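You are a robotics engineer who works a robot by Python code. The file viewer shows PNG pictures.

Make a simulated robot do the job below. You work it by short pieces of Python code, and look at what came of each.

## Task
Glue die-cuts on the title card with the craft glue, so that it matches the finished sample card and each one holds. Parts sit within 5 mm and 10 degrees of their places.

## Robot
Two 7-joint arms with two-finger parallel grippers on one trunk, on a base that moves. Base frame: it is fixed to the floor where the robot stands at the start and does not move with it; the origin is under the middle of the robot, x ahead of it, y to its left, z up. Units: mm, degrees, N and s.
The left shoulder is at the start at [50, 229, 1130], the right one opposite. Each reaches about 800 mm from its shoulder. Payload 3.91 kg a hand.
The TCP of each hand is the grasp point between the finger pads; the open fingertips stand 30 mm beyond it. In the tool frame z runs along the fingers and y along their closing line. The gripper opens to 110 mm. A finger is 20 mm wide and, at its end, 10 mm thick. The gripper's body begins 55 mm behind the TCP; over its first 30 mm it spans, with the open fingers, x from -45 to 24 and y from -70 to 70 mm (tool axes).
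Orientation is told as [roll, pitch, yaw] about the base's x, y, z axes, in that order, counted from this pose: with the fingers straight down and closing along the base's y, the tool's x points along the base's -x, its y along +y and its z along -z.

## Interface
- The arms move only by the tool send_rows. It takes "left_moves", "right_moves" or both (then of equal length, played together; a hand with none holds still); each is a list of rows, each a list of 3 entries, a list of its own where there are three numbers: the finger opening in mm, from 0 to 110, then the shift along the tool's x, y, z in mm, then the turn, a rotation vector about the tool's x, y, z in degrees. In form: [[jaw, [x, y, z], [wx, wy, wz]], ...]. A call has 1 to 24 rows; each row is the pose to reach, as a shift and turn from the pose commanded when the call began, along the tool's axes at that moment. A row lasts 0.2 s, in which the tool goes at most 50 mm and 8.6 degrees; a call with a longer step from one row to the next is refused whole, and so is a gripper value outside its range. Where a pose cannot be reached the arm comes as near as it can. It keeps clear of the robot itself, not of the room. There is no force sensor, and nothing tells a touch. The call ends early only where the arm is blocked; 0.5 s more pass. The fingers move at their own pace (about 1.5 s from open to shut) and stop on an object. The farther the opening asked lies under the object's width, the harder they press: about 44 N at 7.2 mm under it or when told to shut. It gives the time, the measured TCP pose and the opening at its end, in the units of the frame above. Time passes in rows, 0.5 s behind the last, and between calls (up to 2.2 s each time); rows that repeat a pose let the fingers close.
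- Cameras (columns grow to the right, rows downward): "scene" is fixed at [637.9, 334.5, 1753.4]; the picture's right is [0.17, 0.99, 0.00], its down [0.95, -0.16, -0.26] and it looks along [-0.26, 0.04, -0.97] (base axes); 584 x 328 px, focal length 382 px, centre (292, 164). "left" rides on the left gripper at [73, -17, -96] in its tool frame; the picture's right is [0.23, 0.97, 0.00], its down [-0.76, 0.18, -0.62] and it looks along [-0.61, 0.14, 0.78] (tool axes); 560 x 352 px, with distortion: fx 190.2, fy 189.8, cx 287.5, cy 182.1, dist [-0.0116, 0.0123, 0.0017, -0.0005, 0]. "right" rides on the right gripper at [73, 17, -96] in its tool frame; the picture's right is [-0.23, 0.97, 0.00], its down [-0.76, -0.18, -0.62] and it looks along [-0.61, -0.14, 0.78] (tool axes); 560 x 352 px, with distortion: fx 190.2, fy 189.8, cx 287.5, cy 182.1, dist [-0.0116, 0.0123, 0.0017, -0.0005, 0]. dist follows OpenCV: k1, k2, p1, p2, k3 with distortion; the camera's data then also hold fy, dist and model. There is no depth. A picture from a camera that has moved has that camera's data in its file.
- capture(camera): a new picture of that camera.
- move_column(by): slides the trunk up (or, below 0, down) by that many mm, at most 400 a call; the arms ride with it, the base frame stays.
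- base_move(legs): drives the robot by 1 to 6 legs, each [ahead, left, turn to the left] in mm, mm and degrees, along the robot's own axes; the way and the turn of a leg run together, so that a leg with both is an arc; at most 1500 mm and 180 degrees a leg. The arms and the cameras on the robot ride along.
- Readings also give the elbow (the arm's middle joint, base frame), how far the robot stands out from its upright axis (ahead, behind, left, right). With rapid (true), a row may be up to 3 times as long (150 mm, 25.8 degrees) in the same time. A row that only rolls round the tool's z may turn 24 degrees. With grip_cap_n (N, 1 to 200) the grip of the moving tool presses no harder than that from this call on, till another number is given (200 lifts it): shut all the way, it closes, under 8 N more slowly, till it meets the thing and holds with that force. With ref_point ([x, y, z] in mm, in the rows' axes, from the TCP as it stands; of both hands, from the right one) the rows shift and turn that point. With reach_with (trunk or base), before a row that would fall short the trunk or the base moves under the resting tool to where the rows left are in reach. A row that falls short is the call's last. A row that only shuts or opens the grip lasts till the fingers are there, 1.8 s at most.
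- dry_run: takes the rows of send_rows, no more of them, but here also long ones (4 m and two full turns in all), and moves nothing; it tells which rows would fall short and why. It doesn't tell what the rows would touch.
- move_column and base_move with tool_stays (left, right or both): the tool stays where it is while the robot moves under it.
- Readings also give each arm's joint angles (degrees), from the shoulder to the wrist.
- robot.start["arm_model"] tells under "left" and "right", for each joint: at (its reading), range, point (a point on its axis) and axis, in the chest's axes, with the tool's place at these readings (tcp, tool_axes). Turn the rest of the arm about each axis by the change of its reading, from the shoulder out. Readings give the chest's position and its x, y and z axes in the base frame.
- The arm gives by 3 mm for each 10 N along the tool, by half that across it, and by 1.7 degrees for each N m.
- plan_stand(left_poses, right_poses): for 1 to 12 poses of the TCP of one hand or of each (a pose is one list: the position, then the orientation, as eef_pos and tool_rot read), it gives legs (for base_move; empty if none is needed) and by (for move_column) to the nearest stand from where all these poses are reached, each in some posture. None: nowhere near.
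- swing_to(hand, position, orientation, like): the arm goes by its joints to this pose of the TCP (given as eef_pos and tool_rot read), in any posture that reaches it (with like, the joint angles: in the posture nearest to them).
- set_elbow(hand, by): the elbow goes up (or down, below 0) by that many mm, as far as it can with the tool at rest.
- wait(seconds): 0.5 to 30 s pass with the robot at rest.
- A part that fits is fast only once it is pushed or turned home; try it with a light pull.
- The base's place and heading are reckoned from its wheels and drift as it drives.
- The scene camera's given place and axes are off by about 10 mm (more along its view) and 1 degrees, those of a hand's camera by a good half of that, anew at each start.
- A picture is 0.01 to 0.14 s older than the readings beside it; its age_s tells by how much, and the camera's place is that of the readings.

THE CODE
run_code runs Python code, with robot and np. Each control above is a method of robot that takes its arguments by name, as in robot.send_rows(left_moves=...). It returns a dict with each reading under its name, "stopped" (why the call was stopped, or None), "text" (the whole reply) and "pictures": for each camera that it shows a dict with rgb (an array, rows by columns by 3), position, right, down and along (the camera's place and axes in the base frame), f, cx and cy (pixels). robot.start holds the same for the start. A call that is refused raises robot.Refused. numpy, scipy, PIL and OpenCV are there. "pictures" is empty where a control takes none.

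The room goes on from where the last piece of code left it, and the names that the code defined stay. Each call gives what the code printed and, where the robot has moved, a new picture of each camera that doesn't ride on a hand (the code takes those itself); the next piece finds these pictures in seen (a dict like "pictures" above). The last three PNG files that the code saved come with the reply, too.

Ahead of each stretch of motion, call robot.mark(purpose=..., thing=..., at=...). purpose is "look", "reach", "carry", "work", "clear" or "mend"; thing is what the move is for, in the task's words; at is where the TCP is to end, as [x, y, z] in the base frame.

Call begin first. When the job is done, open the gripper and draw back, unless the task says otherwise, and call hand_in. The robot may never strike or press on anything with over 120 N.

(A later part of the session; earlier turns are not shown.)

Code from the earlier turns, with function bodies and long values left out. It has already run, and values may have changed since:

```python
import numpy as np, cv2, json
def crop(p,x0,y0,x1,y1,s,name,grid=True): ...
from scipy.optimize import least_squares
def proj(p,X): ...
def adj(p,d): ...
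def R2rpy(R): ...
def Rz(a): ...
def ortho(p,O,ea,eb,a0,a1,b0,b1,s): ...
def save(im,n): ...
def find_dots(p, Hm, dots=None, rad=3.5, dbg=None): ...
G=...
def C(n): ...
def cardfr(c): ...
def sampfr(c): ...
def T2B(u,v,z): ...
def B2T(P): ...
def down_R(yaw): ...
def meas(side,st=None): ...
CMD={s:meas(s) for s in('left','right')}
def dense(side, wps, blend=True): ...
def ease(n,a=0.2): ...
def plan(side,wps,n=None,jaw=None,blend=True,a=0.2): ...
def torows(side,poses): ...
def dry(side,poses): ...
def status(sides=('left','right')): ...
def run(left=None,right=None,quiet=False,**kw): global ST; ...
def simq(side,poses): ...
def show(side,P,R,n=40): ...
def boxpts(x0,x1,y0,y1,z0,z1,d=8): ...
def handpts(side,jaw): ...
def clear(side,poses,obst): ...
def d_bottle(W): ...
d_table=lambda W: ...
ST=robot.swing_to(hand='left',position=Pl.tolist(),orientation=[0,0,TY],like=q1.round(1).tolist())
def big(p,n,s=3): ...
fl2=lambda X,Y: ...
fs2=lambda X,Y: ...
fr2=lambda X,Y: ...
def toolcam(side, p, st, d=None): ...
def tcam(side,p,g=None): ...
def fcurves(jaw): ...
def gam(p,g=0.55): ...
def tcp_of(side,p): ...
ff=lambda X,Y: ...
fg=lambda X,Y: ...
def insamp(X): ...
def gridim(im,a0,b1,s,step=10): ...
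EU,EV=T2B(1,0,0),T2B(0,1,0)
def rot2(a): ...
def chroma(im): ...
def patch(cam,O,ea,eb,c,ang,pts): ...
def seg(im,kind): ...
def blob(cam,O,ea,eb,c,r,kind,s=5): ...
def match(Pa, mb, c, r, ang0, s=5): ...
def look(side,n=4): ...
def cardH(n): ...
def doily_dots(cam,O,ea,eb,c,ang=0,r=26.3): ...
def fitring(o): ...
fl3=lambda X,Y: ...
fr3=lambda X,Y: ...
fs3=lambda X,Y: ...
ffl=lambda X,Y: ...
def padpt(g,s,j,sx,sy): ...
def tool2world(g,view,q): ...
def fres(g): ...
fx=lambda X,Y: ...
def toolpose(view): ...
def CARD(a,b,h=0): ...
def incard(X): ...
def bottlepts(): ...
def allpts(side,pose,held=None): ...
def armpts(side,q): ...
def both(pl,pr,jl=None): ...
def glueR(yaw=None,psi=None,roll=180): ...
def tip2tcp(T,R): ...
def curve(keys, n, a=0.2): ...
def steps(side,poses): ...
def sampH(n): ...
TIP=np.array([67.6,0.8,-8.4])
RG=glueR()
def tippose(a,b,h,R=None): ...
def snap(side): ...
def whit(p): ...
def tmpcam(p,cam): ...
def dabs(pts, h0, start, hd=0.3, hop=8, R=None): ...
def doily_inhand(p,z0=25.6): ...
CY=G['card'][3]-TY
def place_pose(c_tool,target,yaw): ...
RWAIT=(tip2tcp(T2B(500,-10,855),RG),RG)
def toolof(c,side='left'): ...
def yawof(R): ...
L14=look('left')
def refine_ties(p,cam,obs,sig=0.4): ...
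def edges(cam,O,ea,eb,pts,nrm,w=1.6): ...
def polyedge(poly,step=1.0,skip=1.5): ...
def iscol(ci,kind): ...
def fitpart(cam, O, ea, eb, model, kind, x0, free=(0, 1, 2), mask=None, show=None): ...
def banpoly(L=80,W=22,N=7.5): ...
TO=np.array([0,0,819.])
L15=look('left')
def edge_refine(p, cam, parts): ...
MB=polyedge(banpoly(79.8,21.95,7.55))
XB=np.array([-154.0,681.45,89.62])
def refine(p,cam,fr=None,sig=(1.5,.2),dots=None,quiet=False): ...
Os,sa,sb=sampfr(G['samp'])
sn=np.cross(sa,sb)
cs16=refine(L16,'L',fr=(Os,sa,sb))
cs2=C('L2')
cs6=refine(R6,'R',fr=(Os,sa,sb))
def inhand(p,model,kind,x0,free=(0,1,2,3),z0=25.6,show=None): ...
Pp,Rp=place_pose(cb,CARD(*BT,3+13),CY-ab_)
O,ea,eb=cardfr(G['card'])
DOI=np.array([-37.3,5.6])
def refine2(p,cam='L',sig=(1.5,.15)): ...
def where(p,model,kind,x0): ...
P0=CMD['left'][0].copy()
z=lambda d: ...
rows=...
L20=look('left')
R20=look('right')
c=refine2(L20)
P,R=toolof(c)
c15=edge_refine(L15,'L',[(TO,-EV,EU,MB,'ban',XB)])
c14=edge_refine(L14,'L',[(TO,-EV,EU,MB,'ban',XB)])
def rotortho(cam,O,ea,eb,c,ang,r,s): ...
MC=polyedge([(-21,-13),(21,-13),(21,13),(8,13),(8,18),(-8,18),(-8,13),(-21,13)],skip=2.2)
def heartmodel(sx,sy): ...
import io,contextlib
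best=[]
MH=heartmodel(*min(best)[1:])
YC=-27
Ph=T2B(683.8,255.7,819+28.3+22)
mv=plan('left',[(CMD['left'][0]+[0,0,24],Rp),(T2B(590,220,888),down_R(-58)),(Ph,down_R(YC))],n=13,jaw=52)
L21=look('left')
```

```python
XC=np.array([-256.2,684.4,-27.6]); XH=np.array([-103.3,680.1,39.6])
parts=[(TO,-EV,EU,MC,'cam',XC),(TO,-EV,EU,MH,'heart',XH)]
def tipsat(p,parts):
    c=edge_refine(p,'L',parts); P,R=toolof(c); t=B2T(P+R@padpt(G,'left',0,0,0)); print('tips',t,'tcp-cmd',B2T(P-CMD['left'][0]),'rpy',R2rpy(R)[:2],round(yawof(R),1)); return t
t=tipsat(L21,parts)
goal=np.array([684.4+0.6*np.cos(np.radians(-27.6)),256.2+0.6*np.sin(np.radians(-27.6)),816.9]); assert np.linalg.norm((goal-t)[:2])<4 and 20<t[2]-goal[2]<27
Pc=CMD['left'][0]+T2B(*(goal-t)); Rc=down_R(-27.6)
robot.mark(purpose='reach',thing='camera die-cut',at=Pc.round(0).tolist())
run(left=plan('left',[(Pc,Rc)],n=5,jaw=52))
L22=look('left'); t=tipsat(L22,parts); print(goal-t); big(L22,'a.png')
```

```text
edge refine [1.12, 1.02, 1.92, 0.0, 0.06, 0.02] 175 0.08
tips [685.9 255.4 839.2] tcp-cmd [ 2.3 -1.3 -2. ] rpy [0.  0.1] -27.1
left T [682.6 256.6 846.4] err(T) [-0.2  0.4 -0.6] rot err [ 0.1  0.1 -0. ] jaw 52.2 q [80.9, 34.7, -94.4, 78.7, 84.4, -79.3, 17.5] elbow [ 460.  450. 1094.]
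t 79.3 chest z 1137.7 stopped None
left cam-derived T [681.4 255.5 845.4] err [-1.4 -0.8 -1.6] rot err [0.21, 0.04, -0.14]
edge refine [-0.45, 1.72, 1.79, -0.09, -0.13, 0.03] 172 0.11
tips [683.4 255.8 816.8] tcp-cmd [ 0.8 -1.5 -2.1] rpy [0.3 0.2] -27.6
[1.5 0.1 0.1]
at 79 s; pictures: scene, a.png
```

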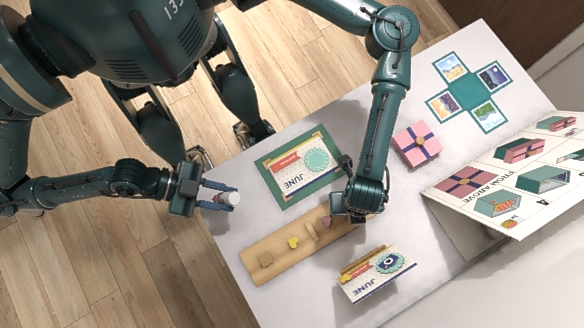

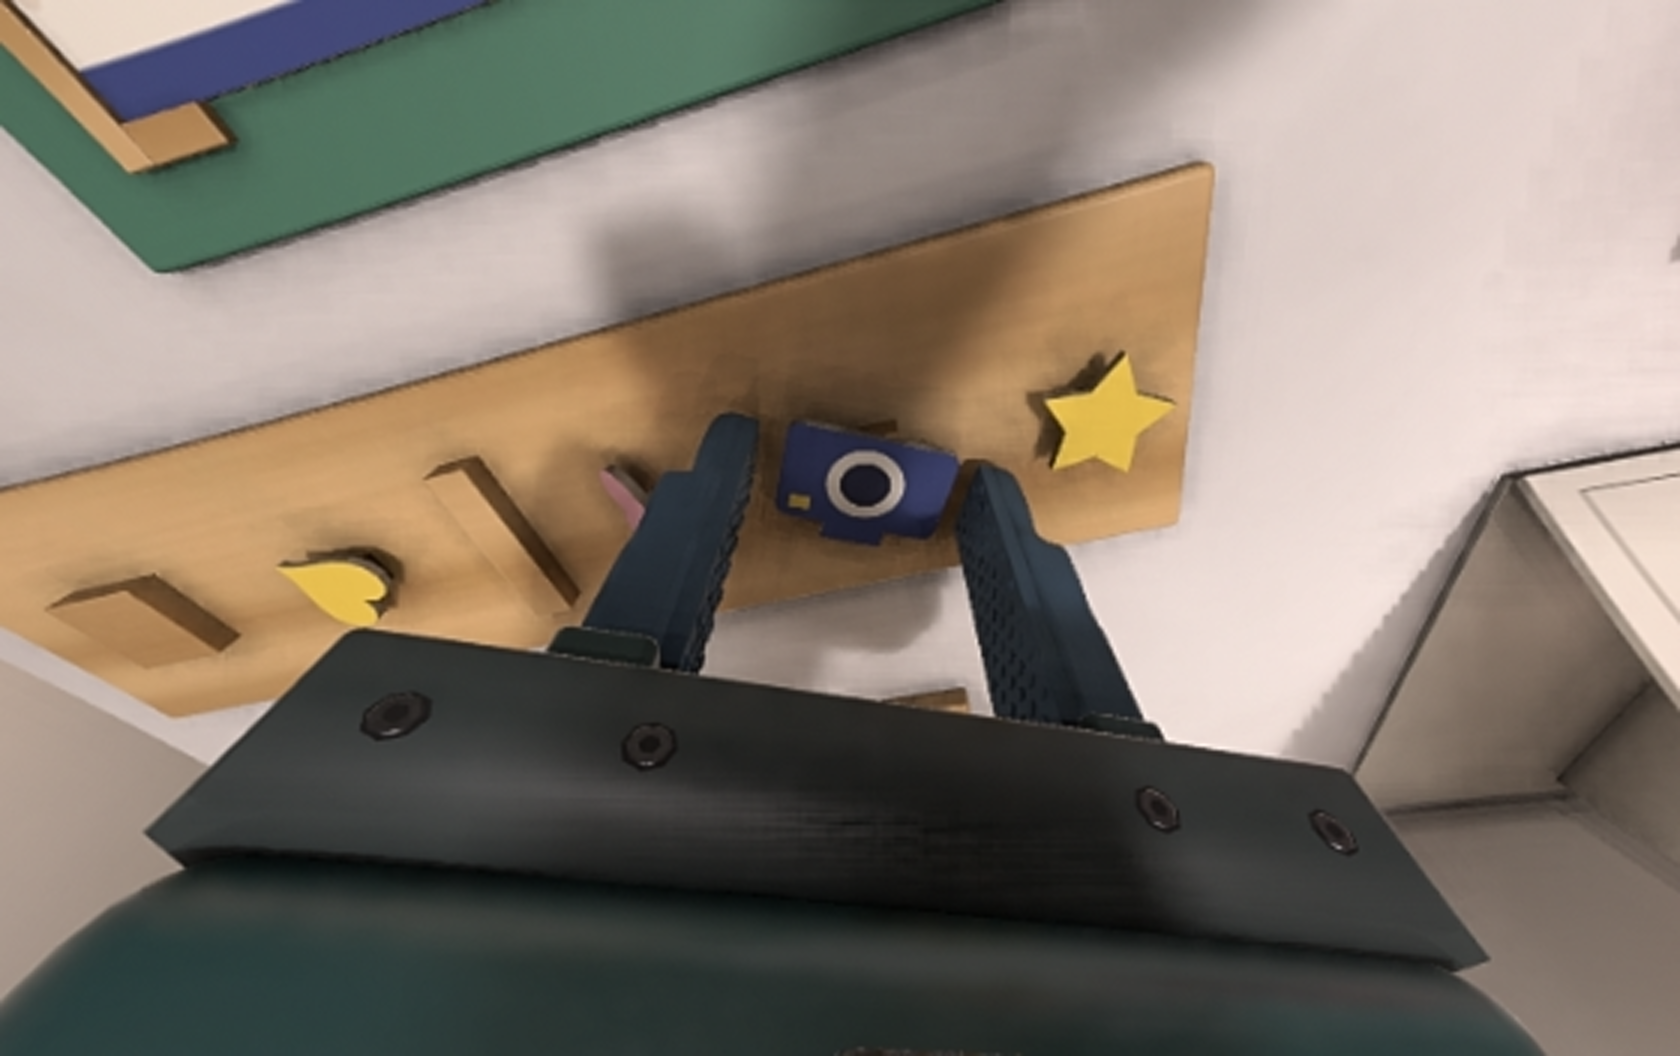

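```python
Pc2=Pc+T2B(0.9,0.1,0)
robot.mark(purpose='reach',thing='camera die-cut',at=Pc2.round(0).tolist())
run(left=[(0,Pc2,Rc)]*3,grip_cap_n=6)
assert 39<ST['left_opening']<44
CT=np.array([-36.4,2.75]); CA=15.3
CG=[CT+rot2(CA)@[s*9,0]+[-1.7,0.6] for s in(-1,1)]
LW=(T2B(700,272,915),down_R(CY+CA))
pl_=plan('left',[(Pc2+[0,0,32],Rc),LW],n=12,jaw=0)
pr=[(0,)+CMD['right']]*2+plan('right',[tippose(5,-8,40),tippose(*CG[0],3+16)],n=13,jaw=0)
both(pl_,pr,42); dry('left',pl_); dry('right',pr)
```

```text
left T [682.9 256.3 847.4] err(T) [-0.8 -0.   0.4] rot err [0.2 0.1 0.1] jaw 41.1 q [81.0, 34.7, -94.3, 78.4, 84.4, -79.4, 17.3] elbow [ 464.  451. 1095.]
t 80.9 chest z 1137.7 stopped None
hand-hand [174. 174. 163. 146. 130. 118. 111. 104.  94.  89.  85.  85.  83.  82.  82.] 
forearm-right [226. 236. 232. 222. 210. 201. 192. 184. 175. 167. 158. 151. 146. 143. 143.] 
right low [47. 47. 47. 47. 47. 47. 46. 45. 45. 43. 42. 41. 34. 25. 20.]
{'left': array([ 86.9,  35.2, -91.1,  76. ,  88.3, -86.6,  56.1]), 'right': array([ 27.2,  -8. , -63.9,  93.8,  -1.8, -50.9,  25. ])}
every row is in reach
every row is in reach
at 81 s; pictures: scene
```

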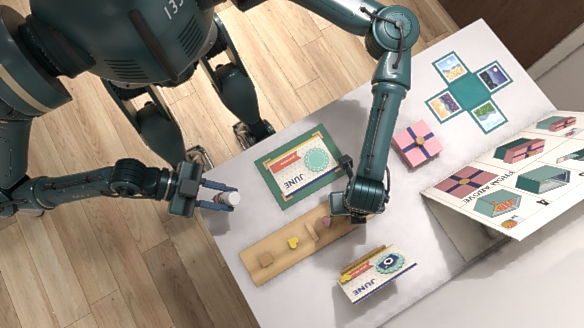

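```python
robot.mark(purpose='carry',thing='camera die-cut',at=LW[0].round(0).tolist())
run(left=pl_,right=pr)
L23=look('left'); R23=look('right'); big(L23,'a.png'); big(R23,'b.png')
P,R=toolof(tmpcam(R23,'R'),'right'); print('tip (arm)',incard(P+R@TIP))
c=refine2(R23,'R'); P,R=toolof(c,'right'); print('tip (picture)',incard(P+R@TIP),CG)
cb,ab_=inhand(L23,MC,'cam',[-0.5,0,0],free=(0,1,2),z0=25.8,show='c.png')
```

```text
left T [700.9 271.  913.9] err(T) [ 0.9 -1.  -1.1] rot err [ 0.   0.  -0.3] jaw 41.1 q [88.5, 35.4, -93.5, 76.2, 89.8, -85.6, 56.1] elbow [ 461.  452. 1127.]
right T [553.3 295.1 886.8] err(T) [-0.5  1.7  1.9] rot err [-0.2 -0.1  0.1] jaw 28.5 q [27.4, -8.5, -64.1, 93.8, -2.0, -51.5, 25.1] elbow [ 342. -106.  870.]
t 84.4 chest z 1137.0 stopped None
left cam-derived T [701.8 270.  915.5] err [ 1.8 -2.   0.5] rot err [0.06, 0.09, -0.12]
right cam-derived T [555.8 294.1 885.9] err [2.  0.7 1. ] rot err [-0.02, -0.19, 0.11]
tip (arm) [-47.4   1.2  21.3]
Traceback (most recent call last):
  File "code52", line 6, in <module>
    c=refine2(R23,'R'); P,R=toolof(c,'right'); print('tip (picture)',incard(P+R@TIP),CG)
  File "code46", line 6, in refine2
    c0=tmpcam(p,cam); c=refine(p,cam,quiet=True); O,ea,eb=cardfr(G['card']); k=G['card'][4]
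                        ~~~~~~^^^^^^^^^^^^^^^^^^
  File "code45", line 7, in refine
    o=find_dots(p,Hm,dots=dots,rad=rad); ab=np.array([a for a,b in o]); uv=np.array([b for a,b in o]); W=O+ab[:,:1]*k*ea+ab[:,1:]*k*eb
                                                                                                           ~~^^^^^^
IndexError: too many indices for array: array is 1-dimensional, but 2 were indexed
at 84 s; pictures: scene, a.png, b.png
```

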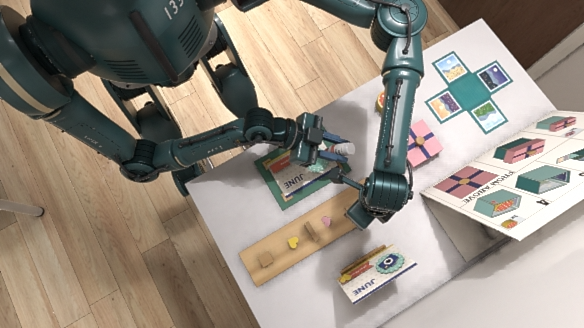

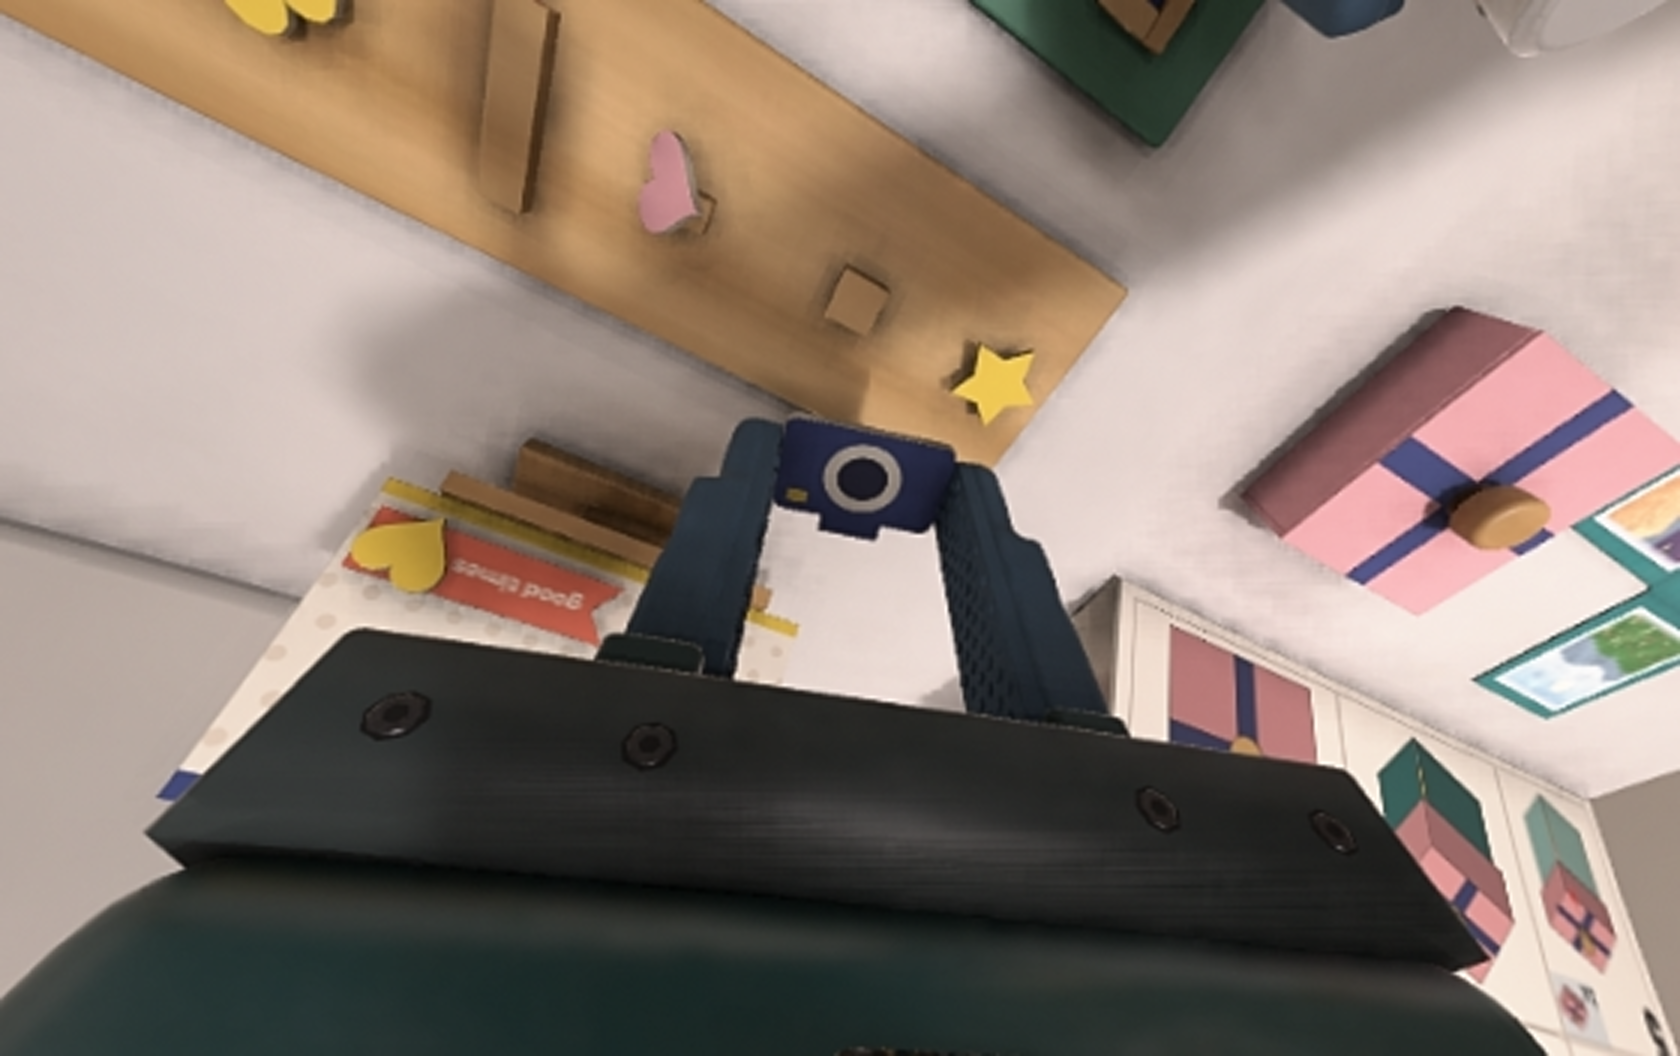

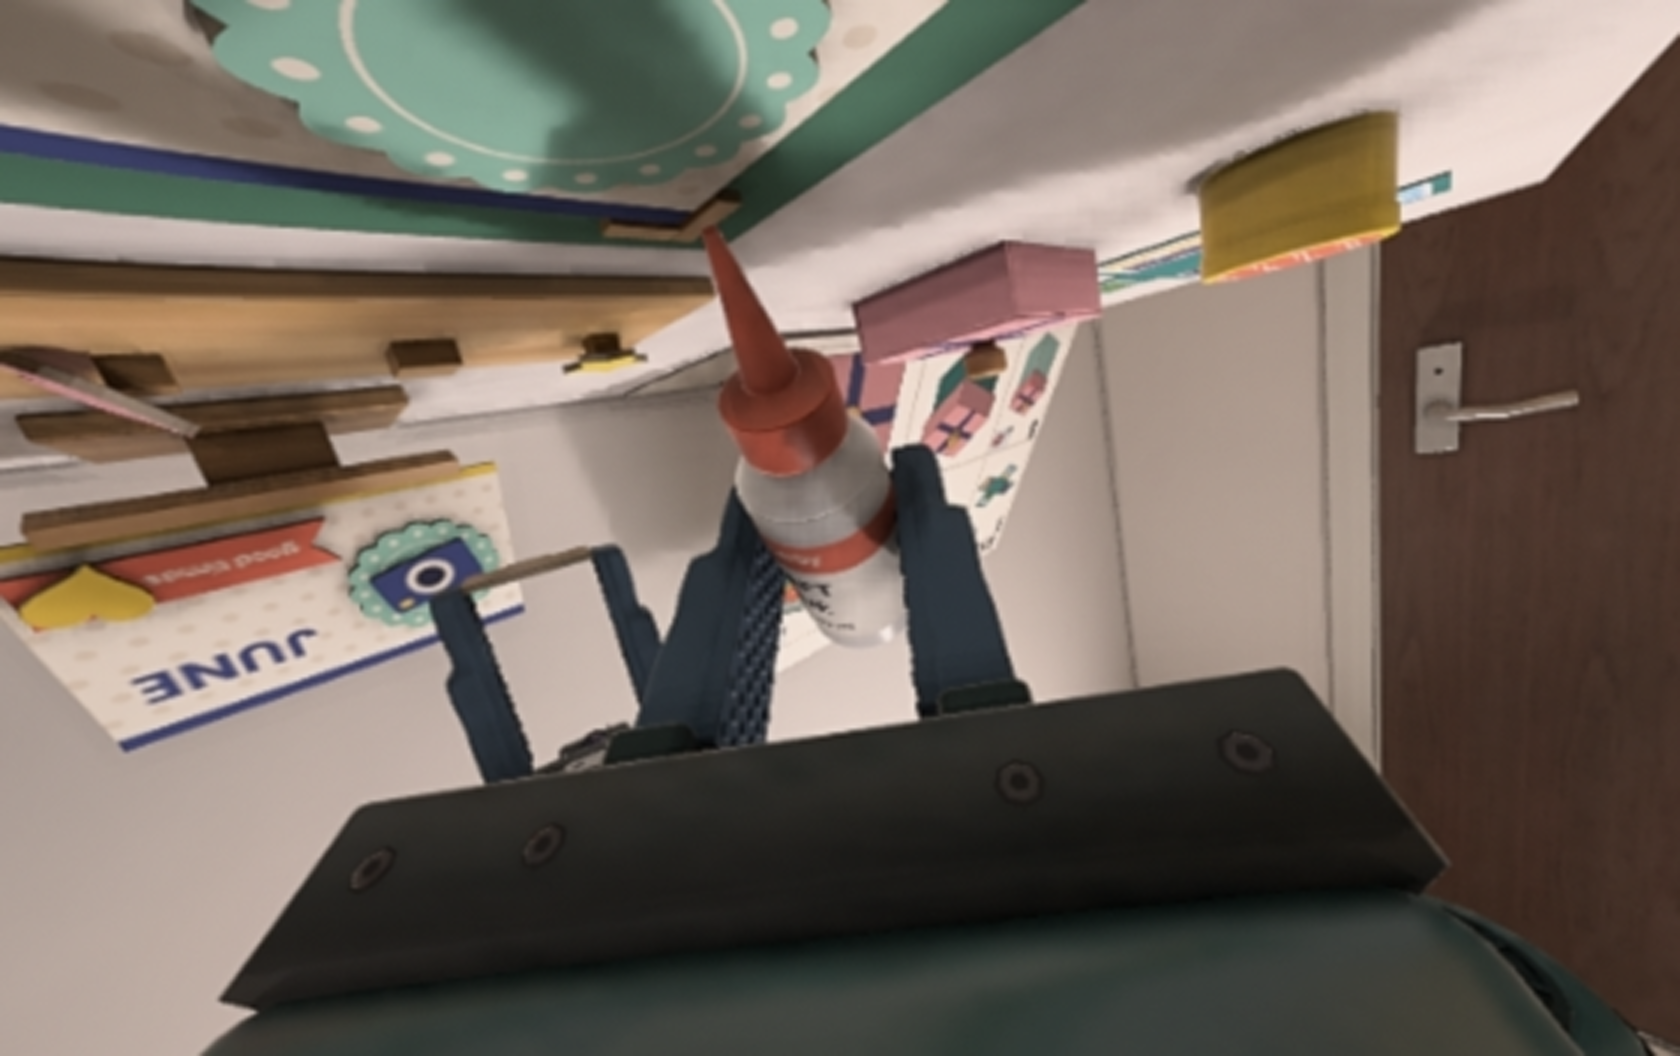

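```python
def refine3(p,cam,sig=(1.5,.15)):
    c0=tmpcam(p,cam); c=c0; O,ea,eb=cardfr(G['card']); k=G['card'][4]; d=np.zeros(6)
    for rad in(4,2):
        o=find_dots(p,lambda q:proj(c,O+q[:,:1]*k*ea+q[:,1:]*k*eb),rad=rad); W=[CARD(*a) for a,b in o]; uv=[b for a,b in o]
        dd=doily_dots(c,O+[0,0,3],ea,eb,DOI)
        for kk,(q,u) in dd.items(): W.append(CARD(*(DOI+rot2(22.5*kk+0.1)@[0,26.25]),3)); uv.append(u)
        s=least_squares(lambda d:np.r_[(proj(adj(c0,d),W)-uv).ravel()/0.25,d/np.repeat(sig,3)],d,loss='soft_l1' if rad==4 else 'cauchy'); d=s.x; c=adj(c0,d)
    print('refine3',len(o),len(dd),np.round(d,2).tolist(),'med',round(float(np.median(abs(s.fun[:-6])))*.25,2)); return c
c=refine3(R23,'R'); P,R=toolof(c,'right'); t=incard(P+R@TIP); print('tip (picture)',t,CG)
ex=t[2]-19; assert -1.5<ex<3.2
hd=0.0-max(0,ex-0.9); print('hd',hd)
pr,cur=dabs(CG,3,(*CG[0],19),hd=hd)
pr=[(0,)+tippose(*CG[0],15)]+pr
pr+=[(0,)+tippose(cur[0],cur[1],8)]+[(0,)+tippose(*o) for o in[(cur[0]+3,cur[1]-2,17),(cur[0]+14,cur[1]-9,25),(cur[0]+26,cur[1]-15,29)]]
steps('right',pr); both([(0,)+CMD['left']],pr,42)
robot.mark(purpose='work',thing='craft glue',at=tippose(*CG[1],3)[0].round(0).tolist())
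run(right=pr,grip_cap_n=20)
R24=look('right'); c=refine3(R24,'R')
save(gridim(ortho(c,O+[0,0,3],ea,eb,-75,0,-30,40,10),-75,40,10),'a.png'); big(R24,'b.png')
cb,ab_=inhand(L23,MC,'cam',[-0.5,0,0],free=(0,1,2),z0=25.8,show='c.png')
```

```text
refine3 0 11 [0.83, 0.03, -1.47, -0.06, -0.03, -0.01] med 0.08
tip (picture) [-47.   -0.5  21.1] [array([-46.8,   1. ]), array([-29.4,   5.7])]
hd -1.1655469517528219
max step 15.3 0.0
hand-hand [85. 90. 91. 92. 92. 92. 90. 88. 87. 87. 88. 88. 88. 87. 87. 89. 94.] 
forearm-right [148. 152. 155. 159. 159. 159. 153. 153. 157. 160. 163. 163. 163. 158. 153. 154. 160.] 
right low [16. 11.  7.  3.  3.  3. 10. 13. 11.  7.  3.  3.  3.  9. 18. 26. 30.]
{'left': array([ 88.4,  35.5, -93.5,  76.1,  89.8, -85.5,  56. ]), 'right': array([ 25.9,  -1.3, -63.2, 104.3,   0.5, -54.7,  24.3])}
right T [544.7 252.  894.6] err(T) [ 1.3  1.8 -0.3] rot err [-0.2 -0.1  0.1] jaw 28.4 q [25.7, -1.6, -62.7, 104.2, 0.7, -54.9, 23.5] elbow [ 339. -143.  864.]
t 88.3 chest z 1137.0 stopped None
right cam-derived T [545.3 250.3 895.1] err [1.9 0.2 0.1] rot err [-0.07, -0.16, 0.16]
refine3 1 16 [0.16, -0.2, 0.5, -0.05, -0.01, -0.05] med 0.08
cam [-0.66, -1.75, 4.23, 0.0, 0.0, 0.0] n 24 / 114 med 0.22
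at 88 s; pictures: scene, a.png, b.png, c.png
```

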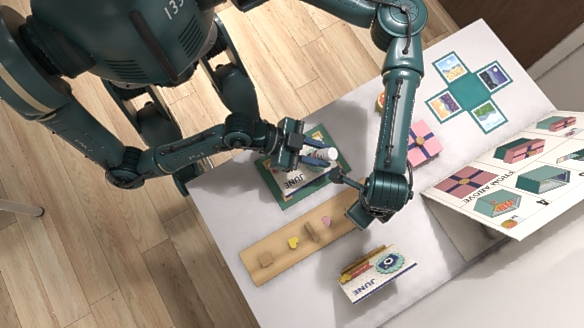

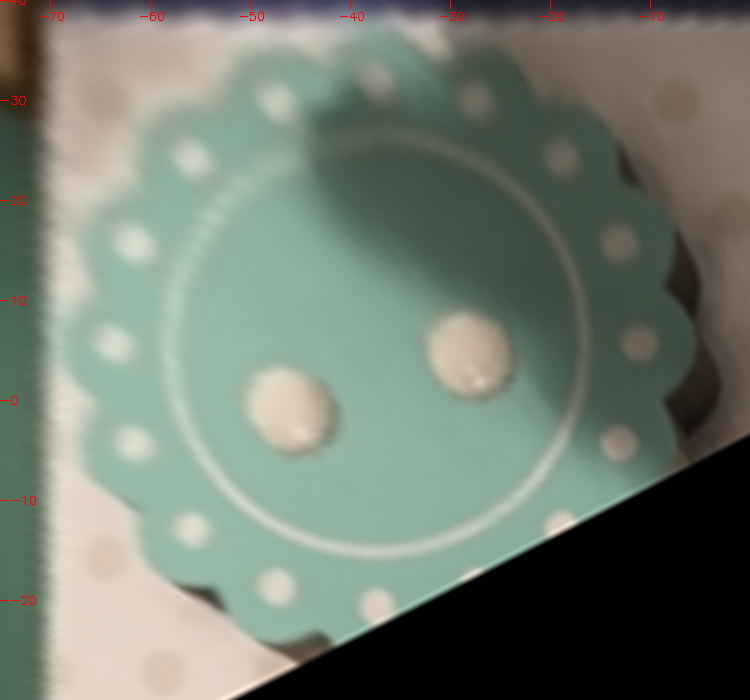

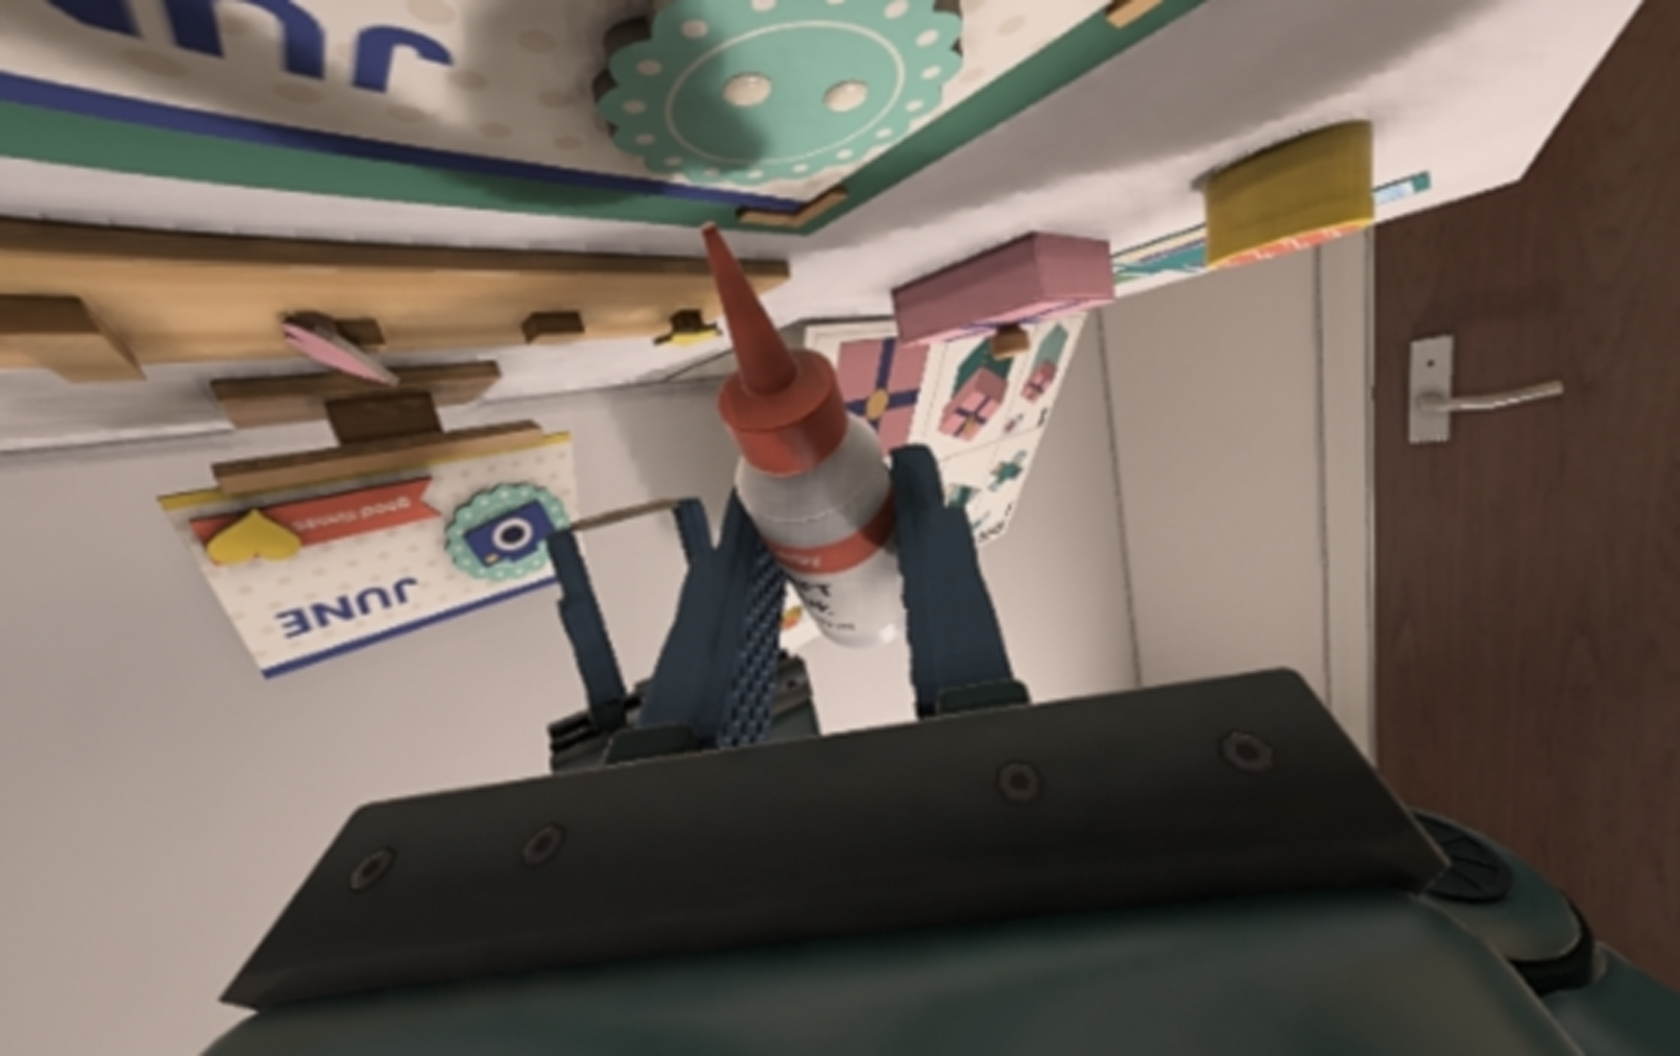

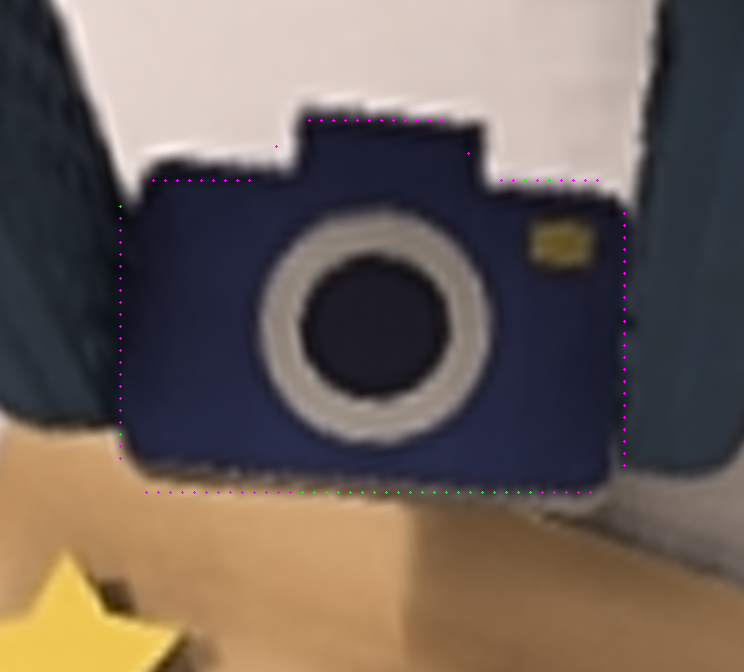

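```python
def iscol(ci,kind):
    r,g,b=(ci/ci.sum(1,keepdims=True)).T
    return {'ban':r-g>0.17,'cam':((b-r>0.03)&(b-g>0.05))|((ci.sum(1)>250)&(abs(r-g)<0.06)&(r>g)),'heart':g-b>0.15}[kind]
an=np.arange(0,6.28,0.12); Nl=np.c_[np.cos(an),np.sin(an)]
k_=(abs(MC[1][:,0])<0.5)|(abs(MC[0][:,0])<10)
MC2=(np.vstack([MC[0][k_],9.7*Nl]),np.vstack([MC[1][k_],Nl]))
def inhand2(p,model,kind,x0,z0,show=None): return inhand(p,model,kind,x0,free=(0,1,2),z0=z0,show=show)
cb,ab_=inhand2(L23,MC2,'cam',[-0.4,-0.9,0],25.8,'c.png')
Pp,Rp=place_pose(cb,CARD(*CT,6+13),CY+CA-ab_); print(B2T(Pp),CY+CA-ab_)
pr=plan('right',[(CMD['right'][0]+T2B(-6,-70,12),RG),RWAIT],n=10,jaw=0)
pl_=[(0,)+CMD['left']]*2+plan('left',[(Pp+T2B(40,5,32),Rp),(Pp,Rp)],n=10,jaw=0)
both(pl_,pr,42); dry('left',pl_)
robot.mark(purpose='carry',thing='camera die-cut',at=Pp.round(0).tolist())
run(left=pl_,right=pr,grip_cap_n=6)
L25=look('left'); big(L25,'b.png')
def where(p,model,kind,x0,z0):
    c=refine3(p,'L'); P,R=toolof(c); cp,ang=inhand2(p,model,kind,x0,z0)
    t=incard(P+R@cp); tp=incard(P+R@padpt(G,'left',0,0,0)); print('part top in card',t,'angle',round(yawof(R)+ang-CY,2),'tips',tp,'tcp-cmd',B2T(P-CMD['left'][0]),'tilt',R2rpy(R)[:2]); return t,yawof(R)+ang-CY,tp
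tw,aw,tp=where(L25,MC2,'cam',[-0.4,-0.9,0],25.8)
```

```text
cam [-0.44, -1.18, 1.19, 0.0, 0.0, 0.0] n 121 / 123 med 0.23
[534.9 255.7 851.7] 13.886250798636608
hand-hand [ 93.  92.  91.  89.  89.  88.  92. 104. 121. 130. 126. 124.] 
forearm-right [162. 168. 173. 173. 173. 173. 177. 184. 194. 195. 186. 181.] 
right low [32. 37. 41. 43. 44. 46. 46. 47. 47. 47. 47. 47.]
{'left': array([ 82.1,  51.3, -99.3, 116.9,  78.4, -78.6,  81.3]), 'right': array([ 17.7,  43.9, -47.7, 135.7,  24.9, -44.5,  20.7])}
every row is in reach
left T [534.7 254.3 852.3] err(T) [-0.3 -1.3  0.6] rot err [-0.   0.2  0.1] jaw 41.1 q [80.3, 51.4, -97.0, 117.1, 78.0, -79.9, 81.3] elbow [ 405.  519. 1098.]
right T [525.   16.3 912.4] err(T) [ 1.1 -0.9 -0.3] rot err [-0.2 -0.1  0.1] jaw 28.9 q [18.3, 44.7, -48.3, 135.8, 24.7, -44.1, 21.4] elbow [ 278. -374.  922.]
t 91.2 chest z 1137.5 stopped None
left cam-derived T [536.  253.8 852.7] err [ 1.  -1.9  1. ] rot err [-0.03, 0.26, 0.0]
refine3 13 10 [0.83, -0.69, 0.7, -0.06, -0.02, 0.04] med 0.13
cam [-0.48, -0.91, -0.24, 0.0, 0.0, 0.0] n 123 / 123 med 0.19
part top in card [-35.3   3.3  19. ] angle 13.92 tips [-35.6   3.6  16.6] tcp-cmd [ 0.4 -1.2 -0. ] tilt [0.1 0.3]
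at 91 s; pictures: scene, c.png, b.png
```

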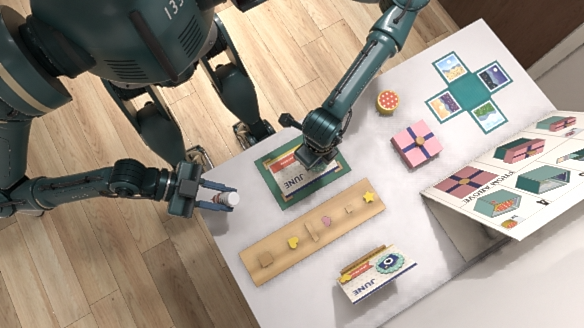

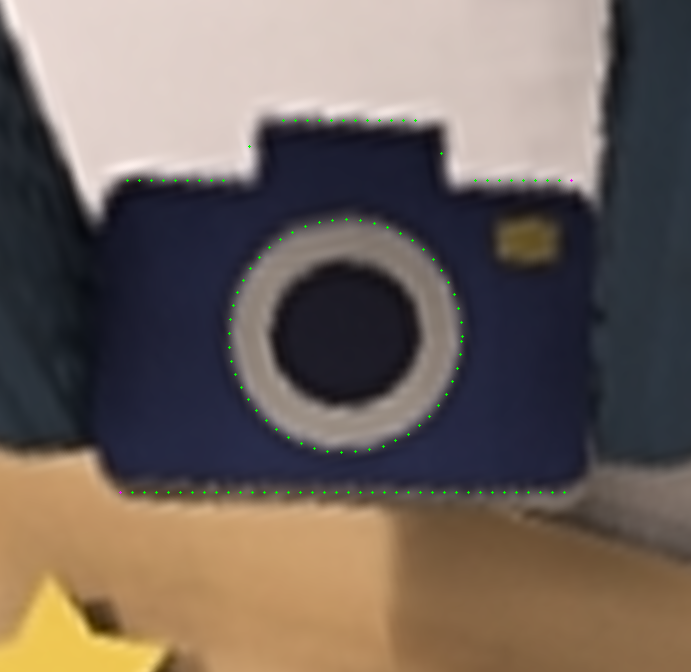

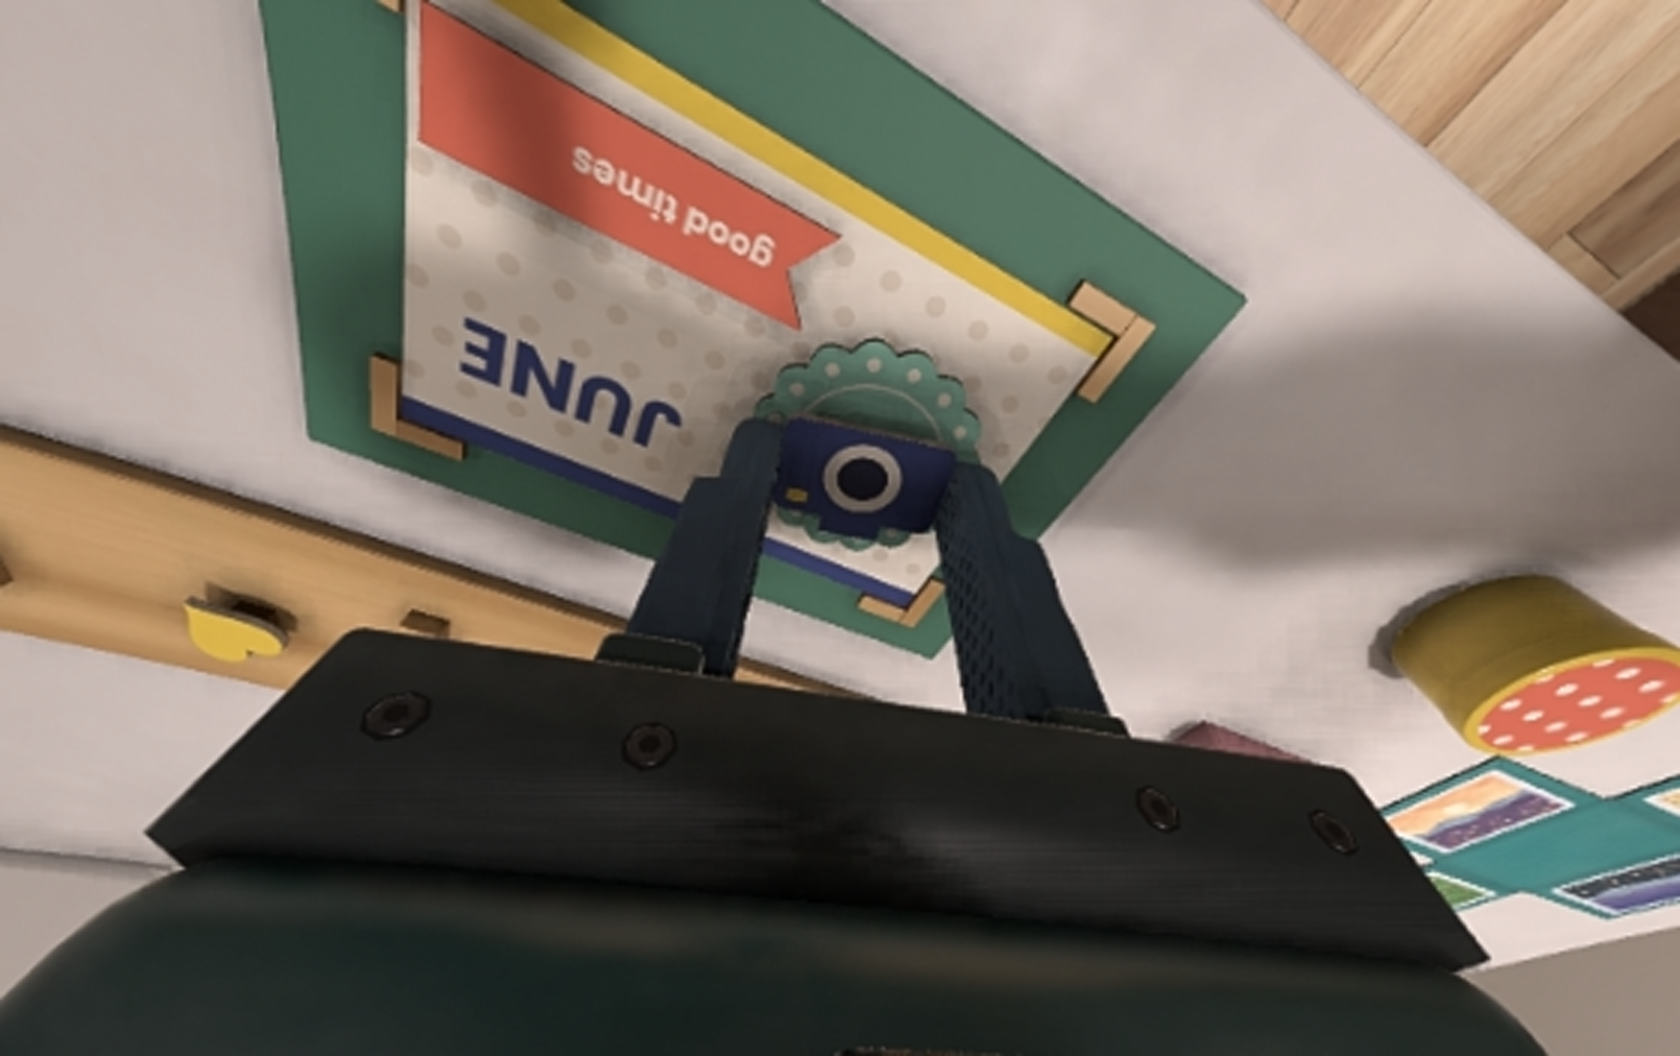

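```python
Rp=Rz(CA-aw)@Rp
Pm=CMD['left'][0]+(CT[0]-tw[0])*ea+(CT[1]-tw[1])*eb; dz=tp[2]-4.0
robot.mark(purpose='carry',thing='camera die-cut',at=(Pm-[0,0,dz]).round(0).tolist())
run(left=[(0,Pm-[0,0,dz*f],Rp) for f in(.25,.6,.85,1,1)])
L26=look('left'); tw,aw,tp=where(L26,MC2,'cam',[-0.4,-0.9,0],25.8); R26=look('right')
crop(gam(R26,.7),335,0,450,95,10,'b.png'); crop(gam(L26,.8),200,80,380,220,6,'a.png')
```

```text
left T [534.8 257.3 840.3] err(T) [0.4 0.5 1.3] rot err [-0.   0.2  0. ] jaw 41.1 q [78.8, 51.2, -97.5, 116.2, 76.5, -78.8, 82.3] elbow [ 402.  518. 1093.]
t 92.4 chest z 1137.7 stopped None
left cam-derived T [536.7 254.6 839.6] err [ 2.3 -2.2  0.5] rot err [-0.04, 0.2, -0.12]
refine3 12 11 [1.55, -0.25, -0.22, -0.13, -0.12, 0.05] med 0.1
cam [-0.49, -1.23, -0.23, 0.0, 0.0, 0.0] n 123 / 123 med 0.27
part top in card [-36.6   3.    6.8] angle 15.26 tips [-37.1   3.6   4.4] tcp-cmd [ 1.  -0.9  0.4] tilt [0.1 0.3]
right cam-derived T [525.2  15.7 911. ] err [ 1.4 -1.5 -1.7] rot err [-0.07, -0.22, 0.07]
at 92 s; pictures: scene, b.png, a.png
```

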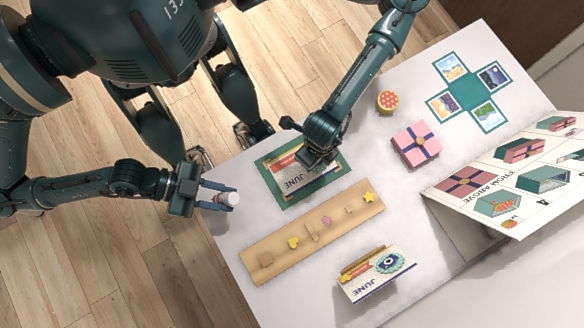

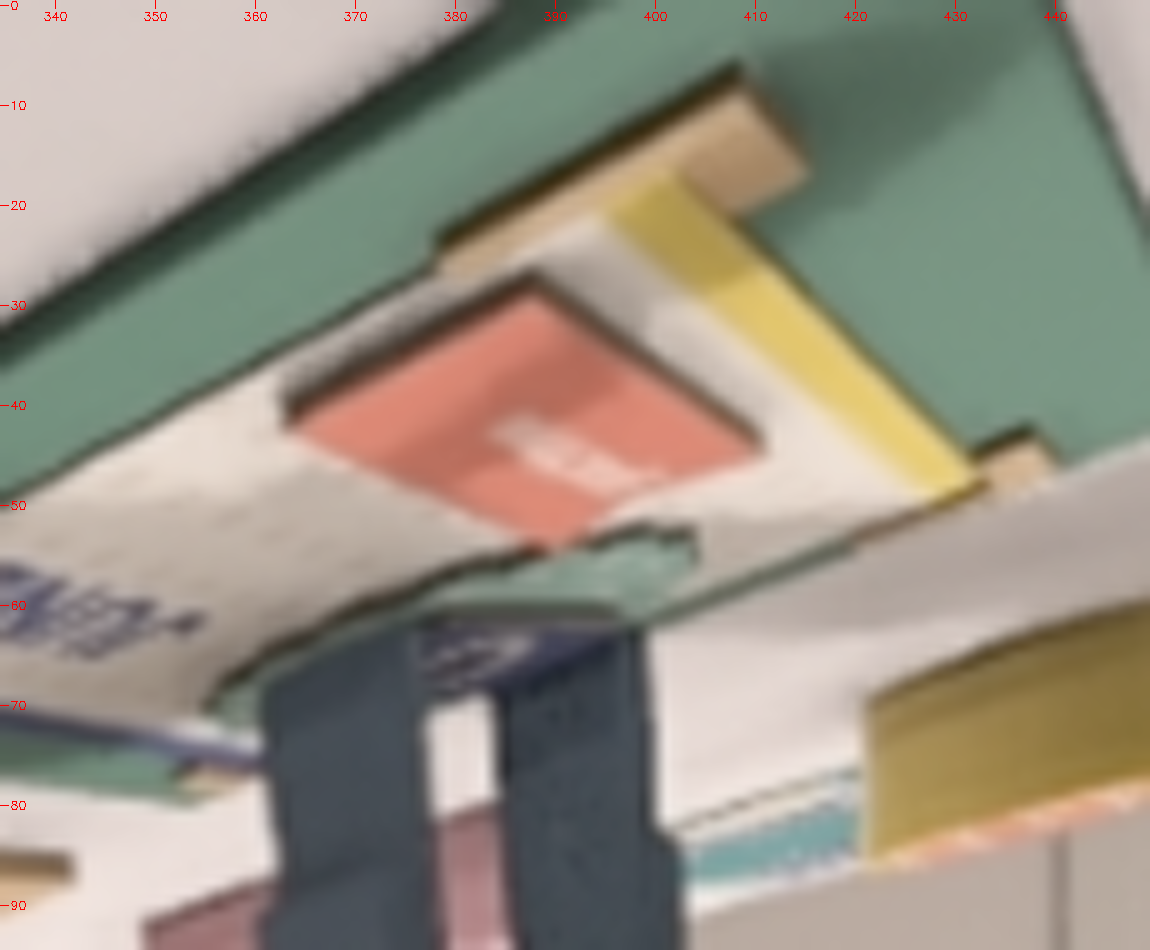

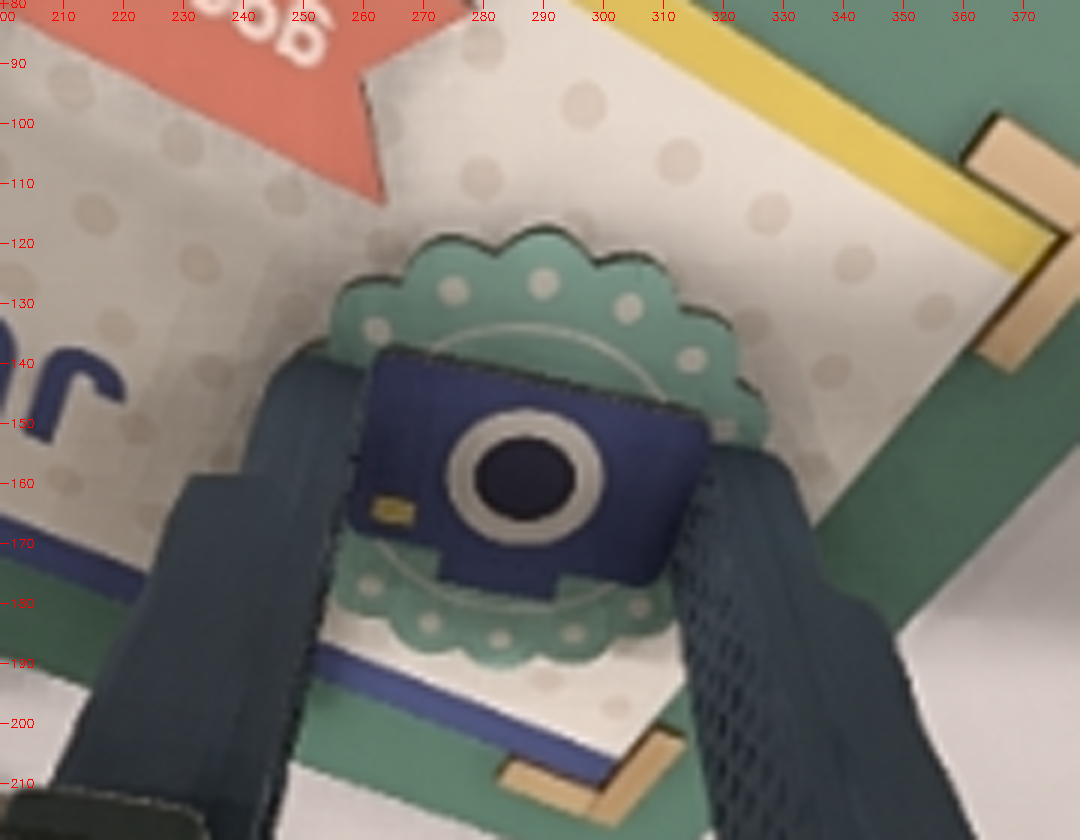

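```python
P0=CMD['left'][0].copy(); z=lambda d:P0+[0,0,d]
robot.mark(purpose='work',thing='camera die-cut',at=z(-0.3).round(0).tolist())
rows=[(52,z(0),Rp),(52,z(0.5),Rp),(52,z(5),Rp),(52,z(10),Rp),(52,z(11),Rp),(8,z(11),Rp),(8,z(8),Rp),(8,z(5),Rp),(8,z(2),Rp),(8,z(-0.2),Rp)]+[(8,z(-0.2),Rp)]*14
run(left=rows,grip_cap_n=20)
L27=look('left'); R27=look('right')
c=refine3(L27,'L'); P,R=toolof(c); print('tips',incard(P+R@padpt(G,'left',0,0,0)),'tcp-cmd',B2T(P-CMD['left'][0]))
fitpart(c,O+[0,0,3],ea,eb,MB,'ban',[31.6,-28.5,0])
crop(gam(R27,.7),335,0,450,95,10,'b.png'); crop(gam(L27,.8),200,80,380,220,6,'a.png')
```

```text
left T [535.1 256.3 841.5] err(T) [ 0.7 -0.5  2.7] rot err [ 0.1 -0.1  0. ] jaw 9.3 q [79.5, 51.2, -98.2, 116.3, 76.7, -78.5, 82.5] elbow [ 406.  519. 1096.]
t 99.8 chest z 1138.7 stopped None
left cam-derived T [535.8 256.  842.1] err [ 1.5 -0.8  3.3] rot err [0.05, 0.16, -0.02]
right cam-derived T [525.1  15.5 911.2] err [ 1.2 -1.7 -1.5] rot err [-0.06, -0.24, 0.07]
refine3 14 12 [0.46, -0.6, 0.37, -0.02, 0.04, 0.01] med 0.1
tips [-37.4   3.7   6.4] tcp-cmd [ 1.  -0.6  2.6]
code54:3: RuntimeWarning: invalid value encountered in divide
  r,g,b=(ci/ci.sum(1,keepdims=True)).T
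ban [31.94, -28.71, 0.67, 0.0, 0.0, 0.0] n 190 / 195 med 0.34
at 100 s; pictures: scene, b.png, a.png
```

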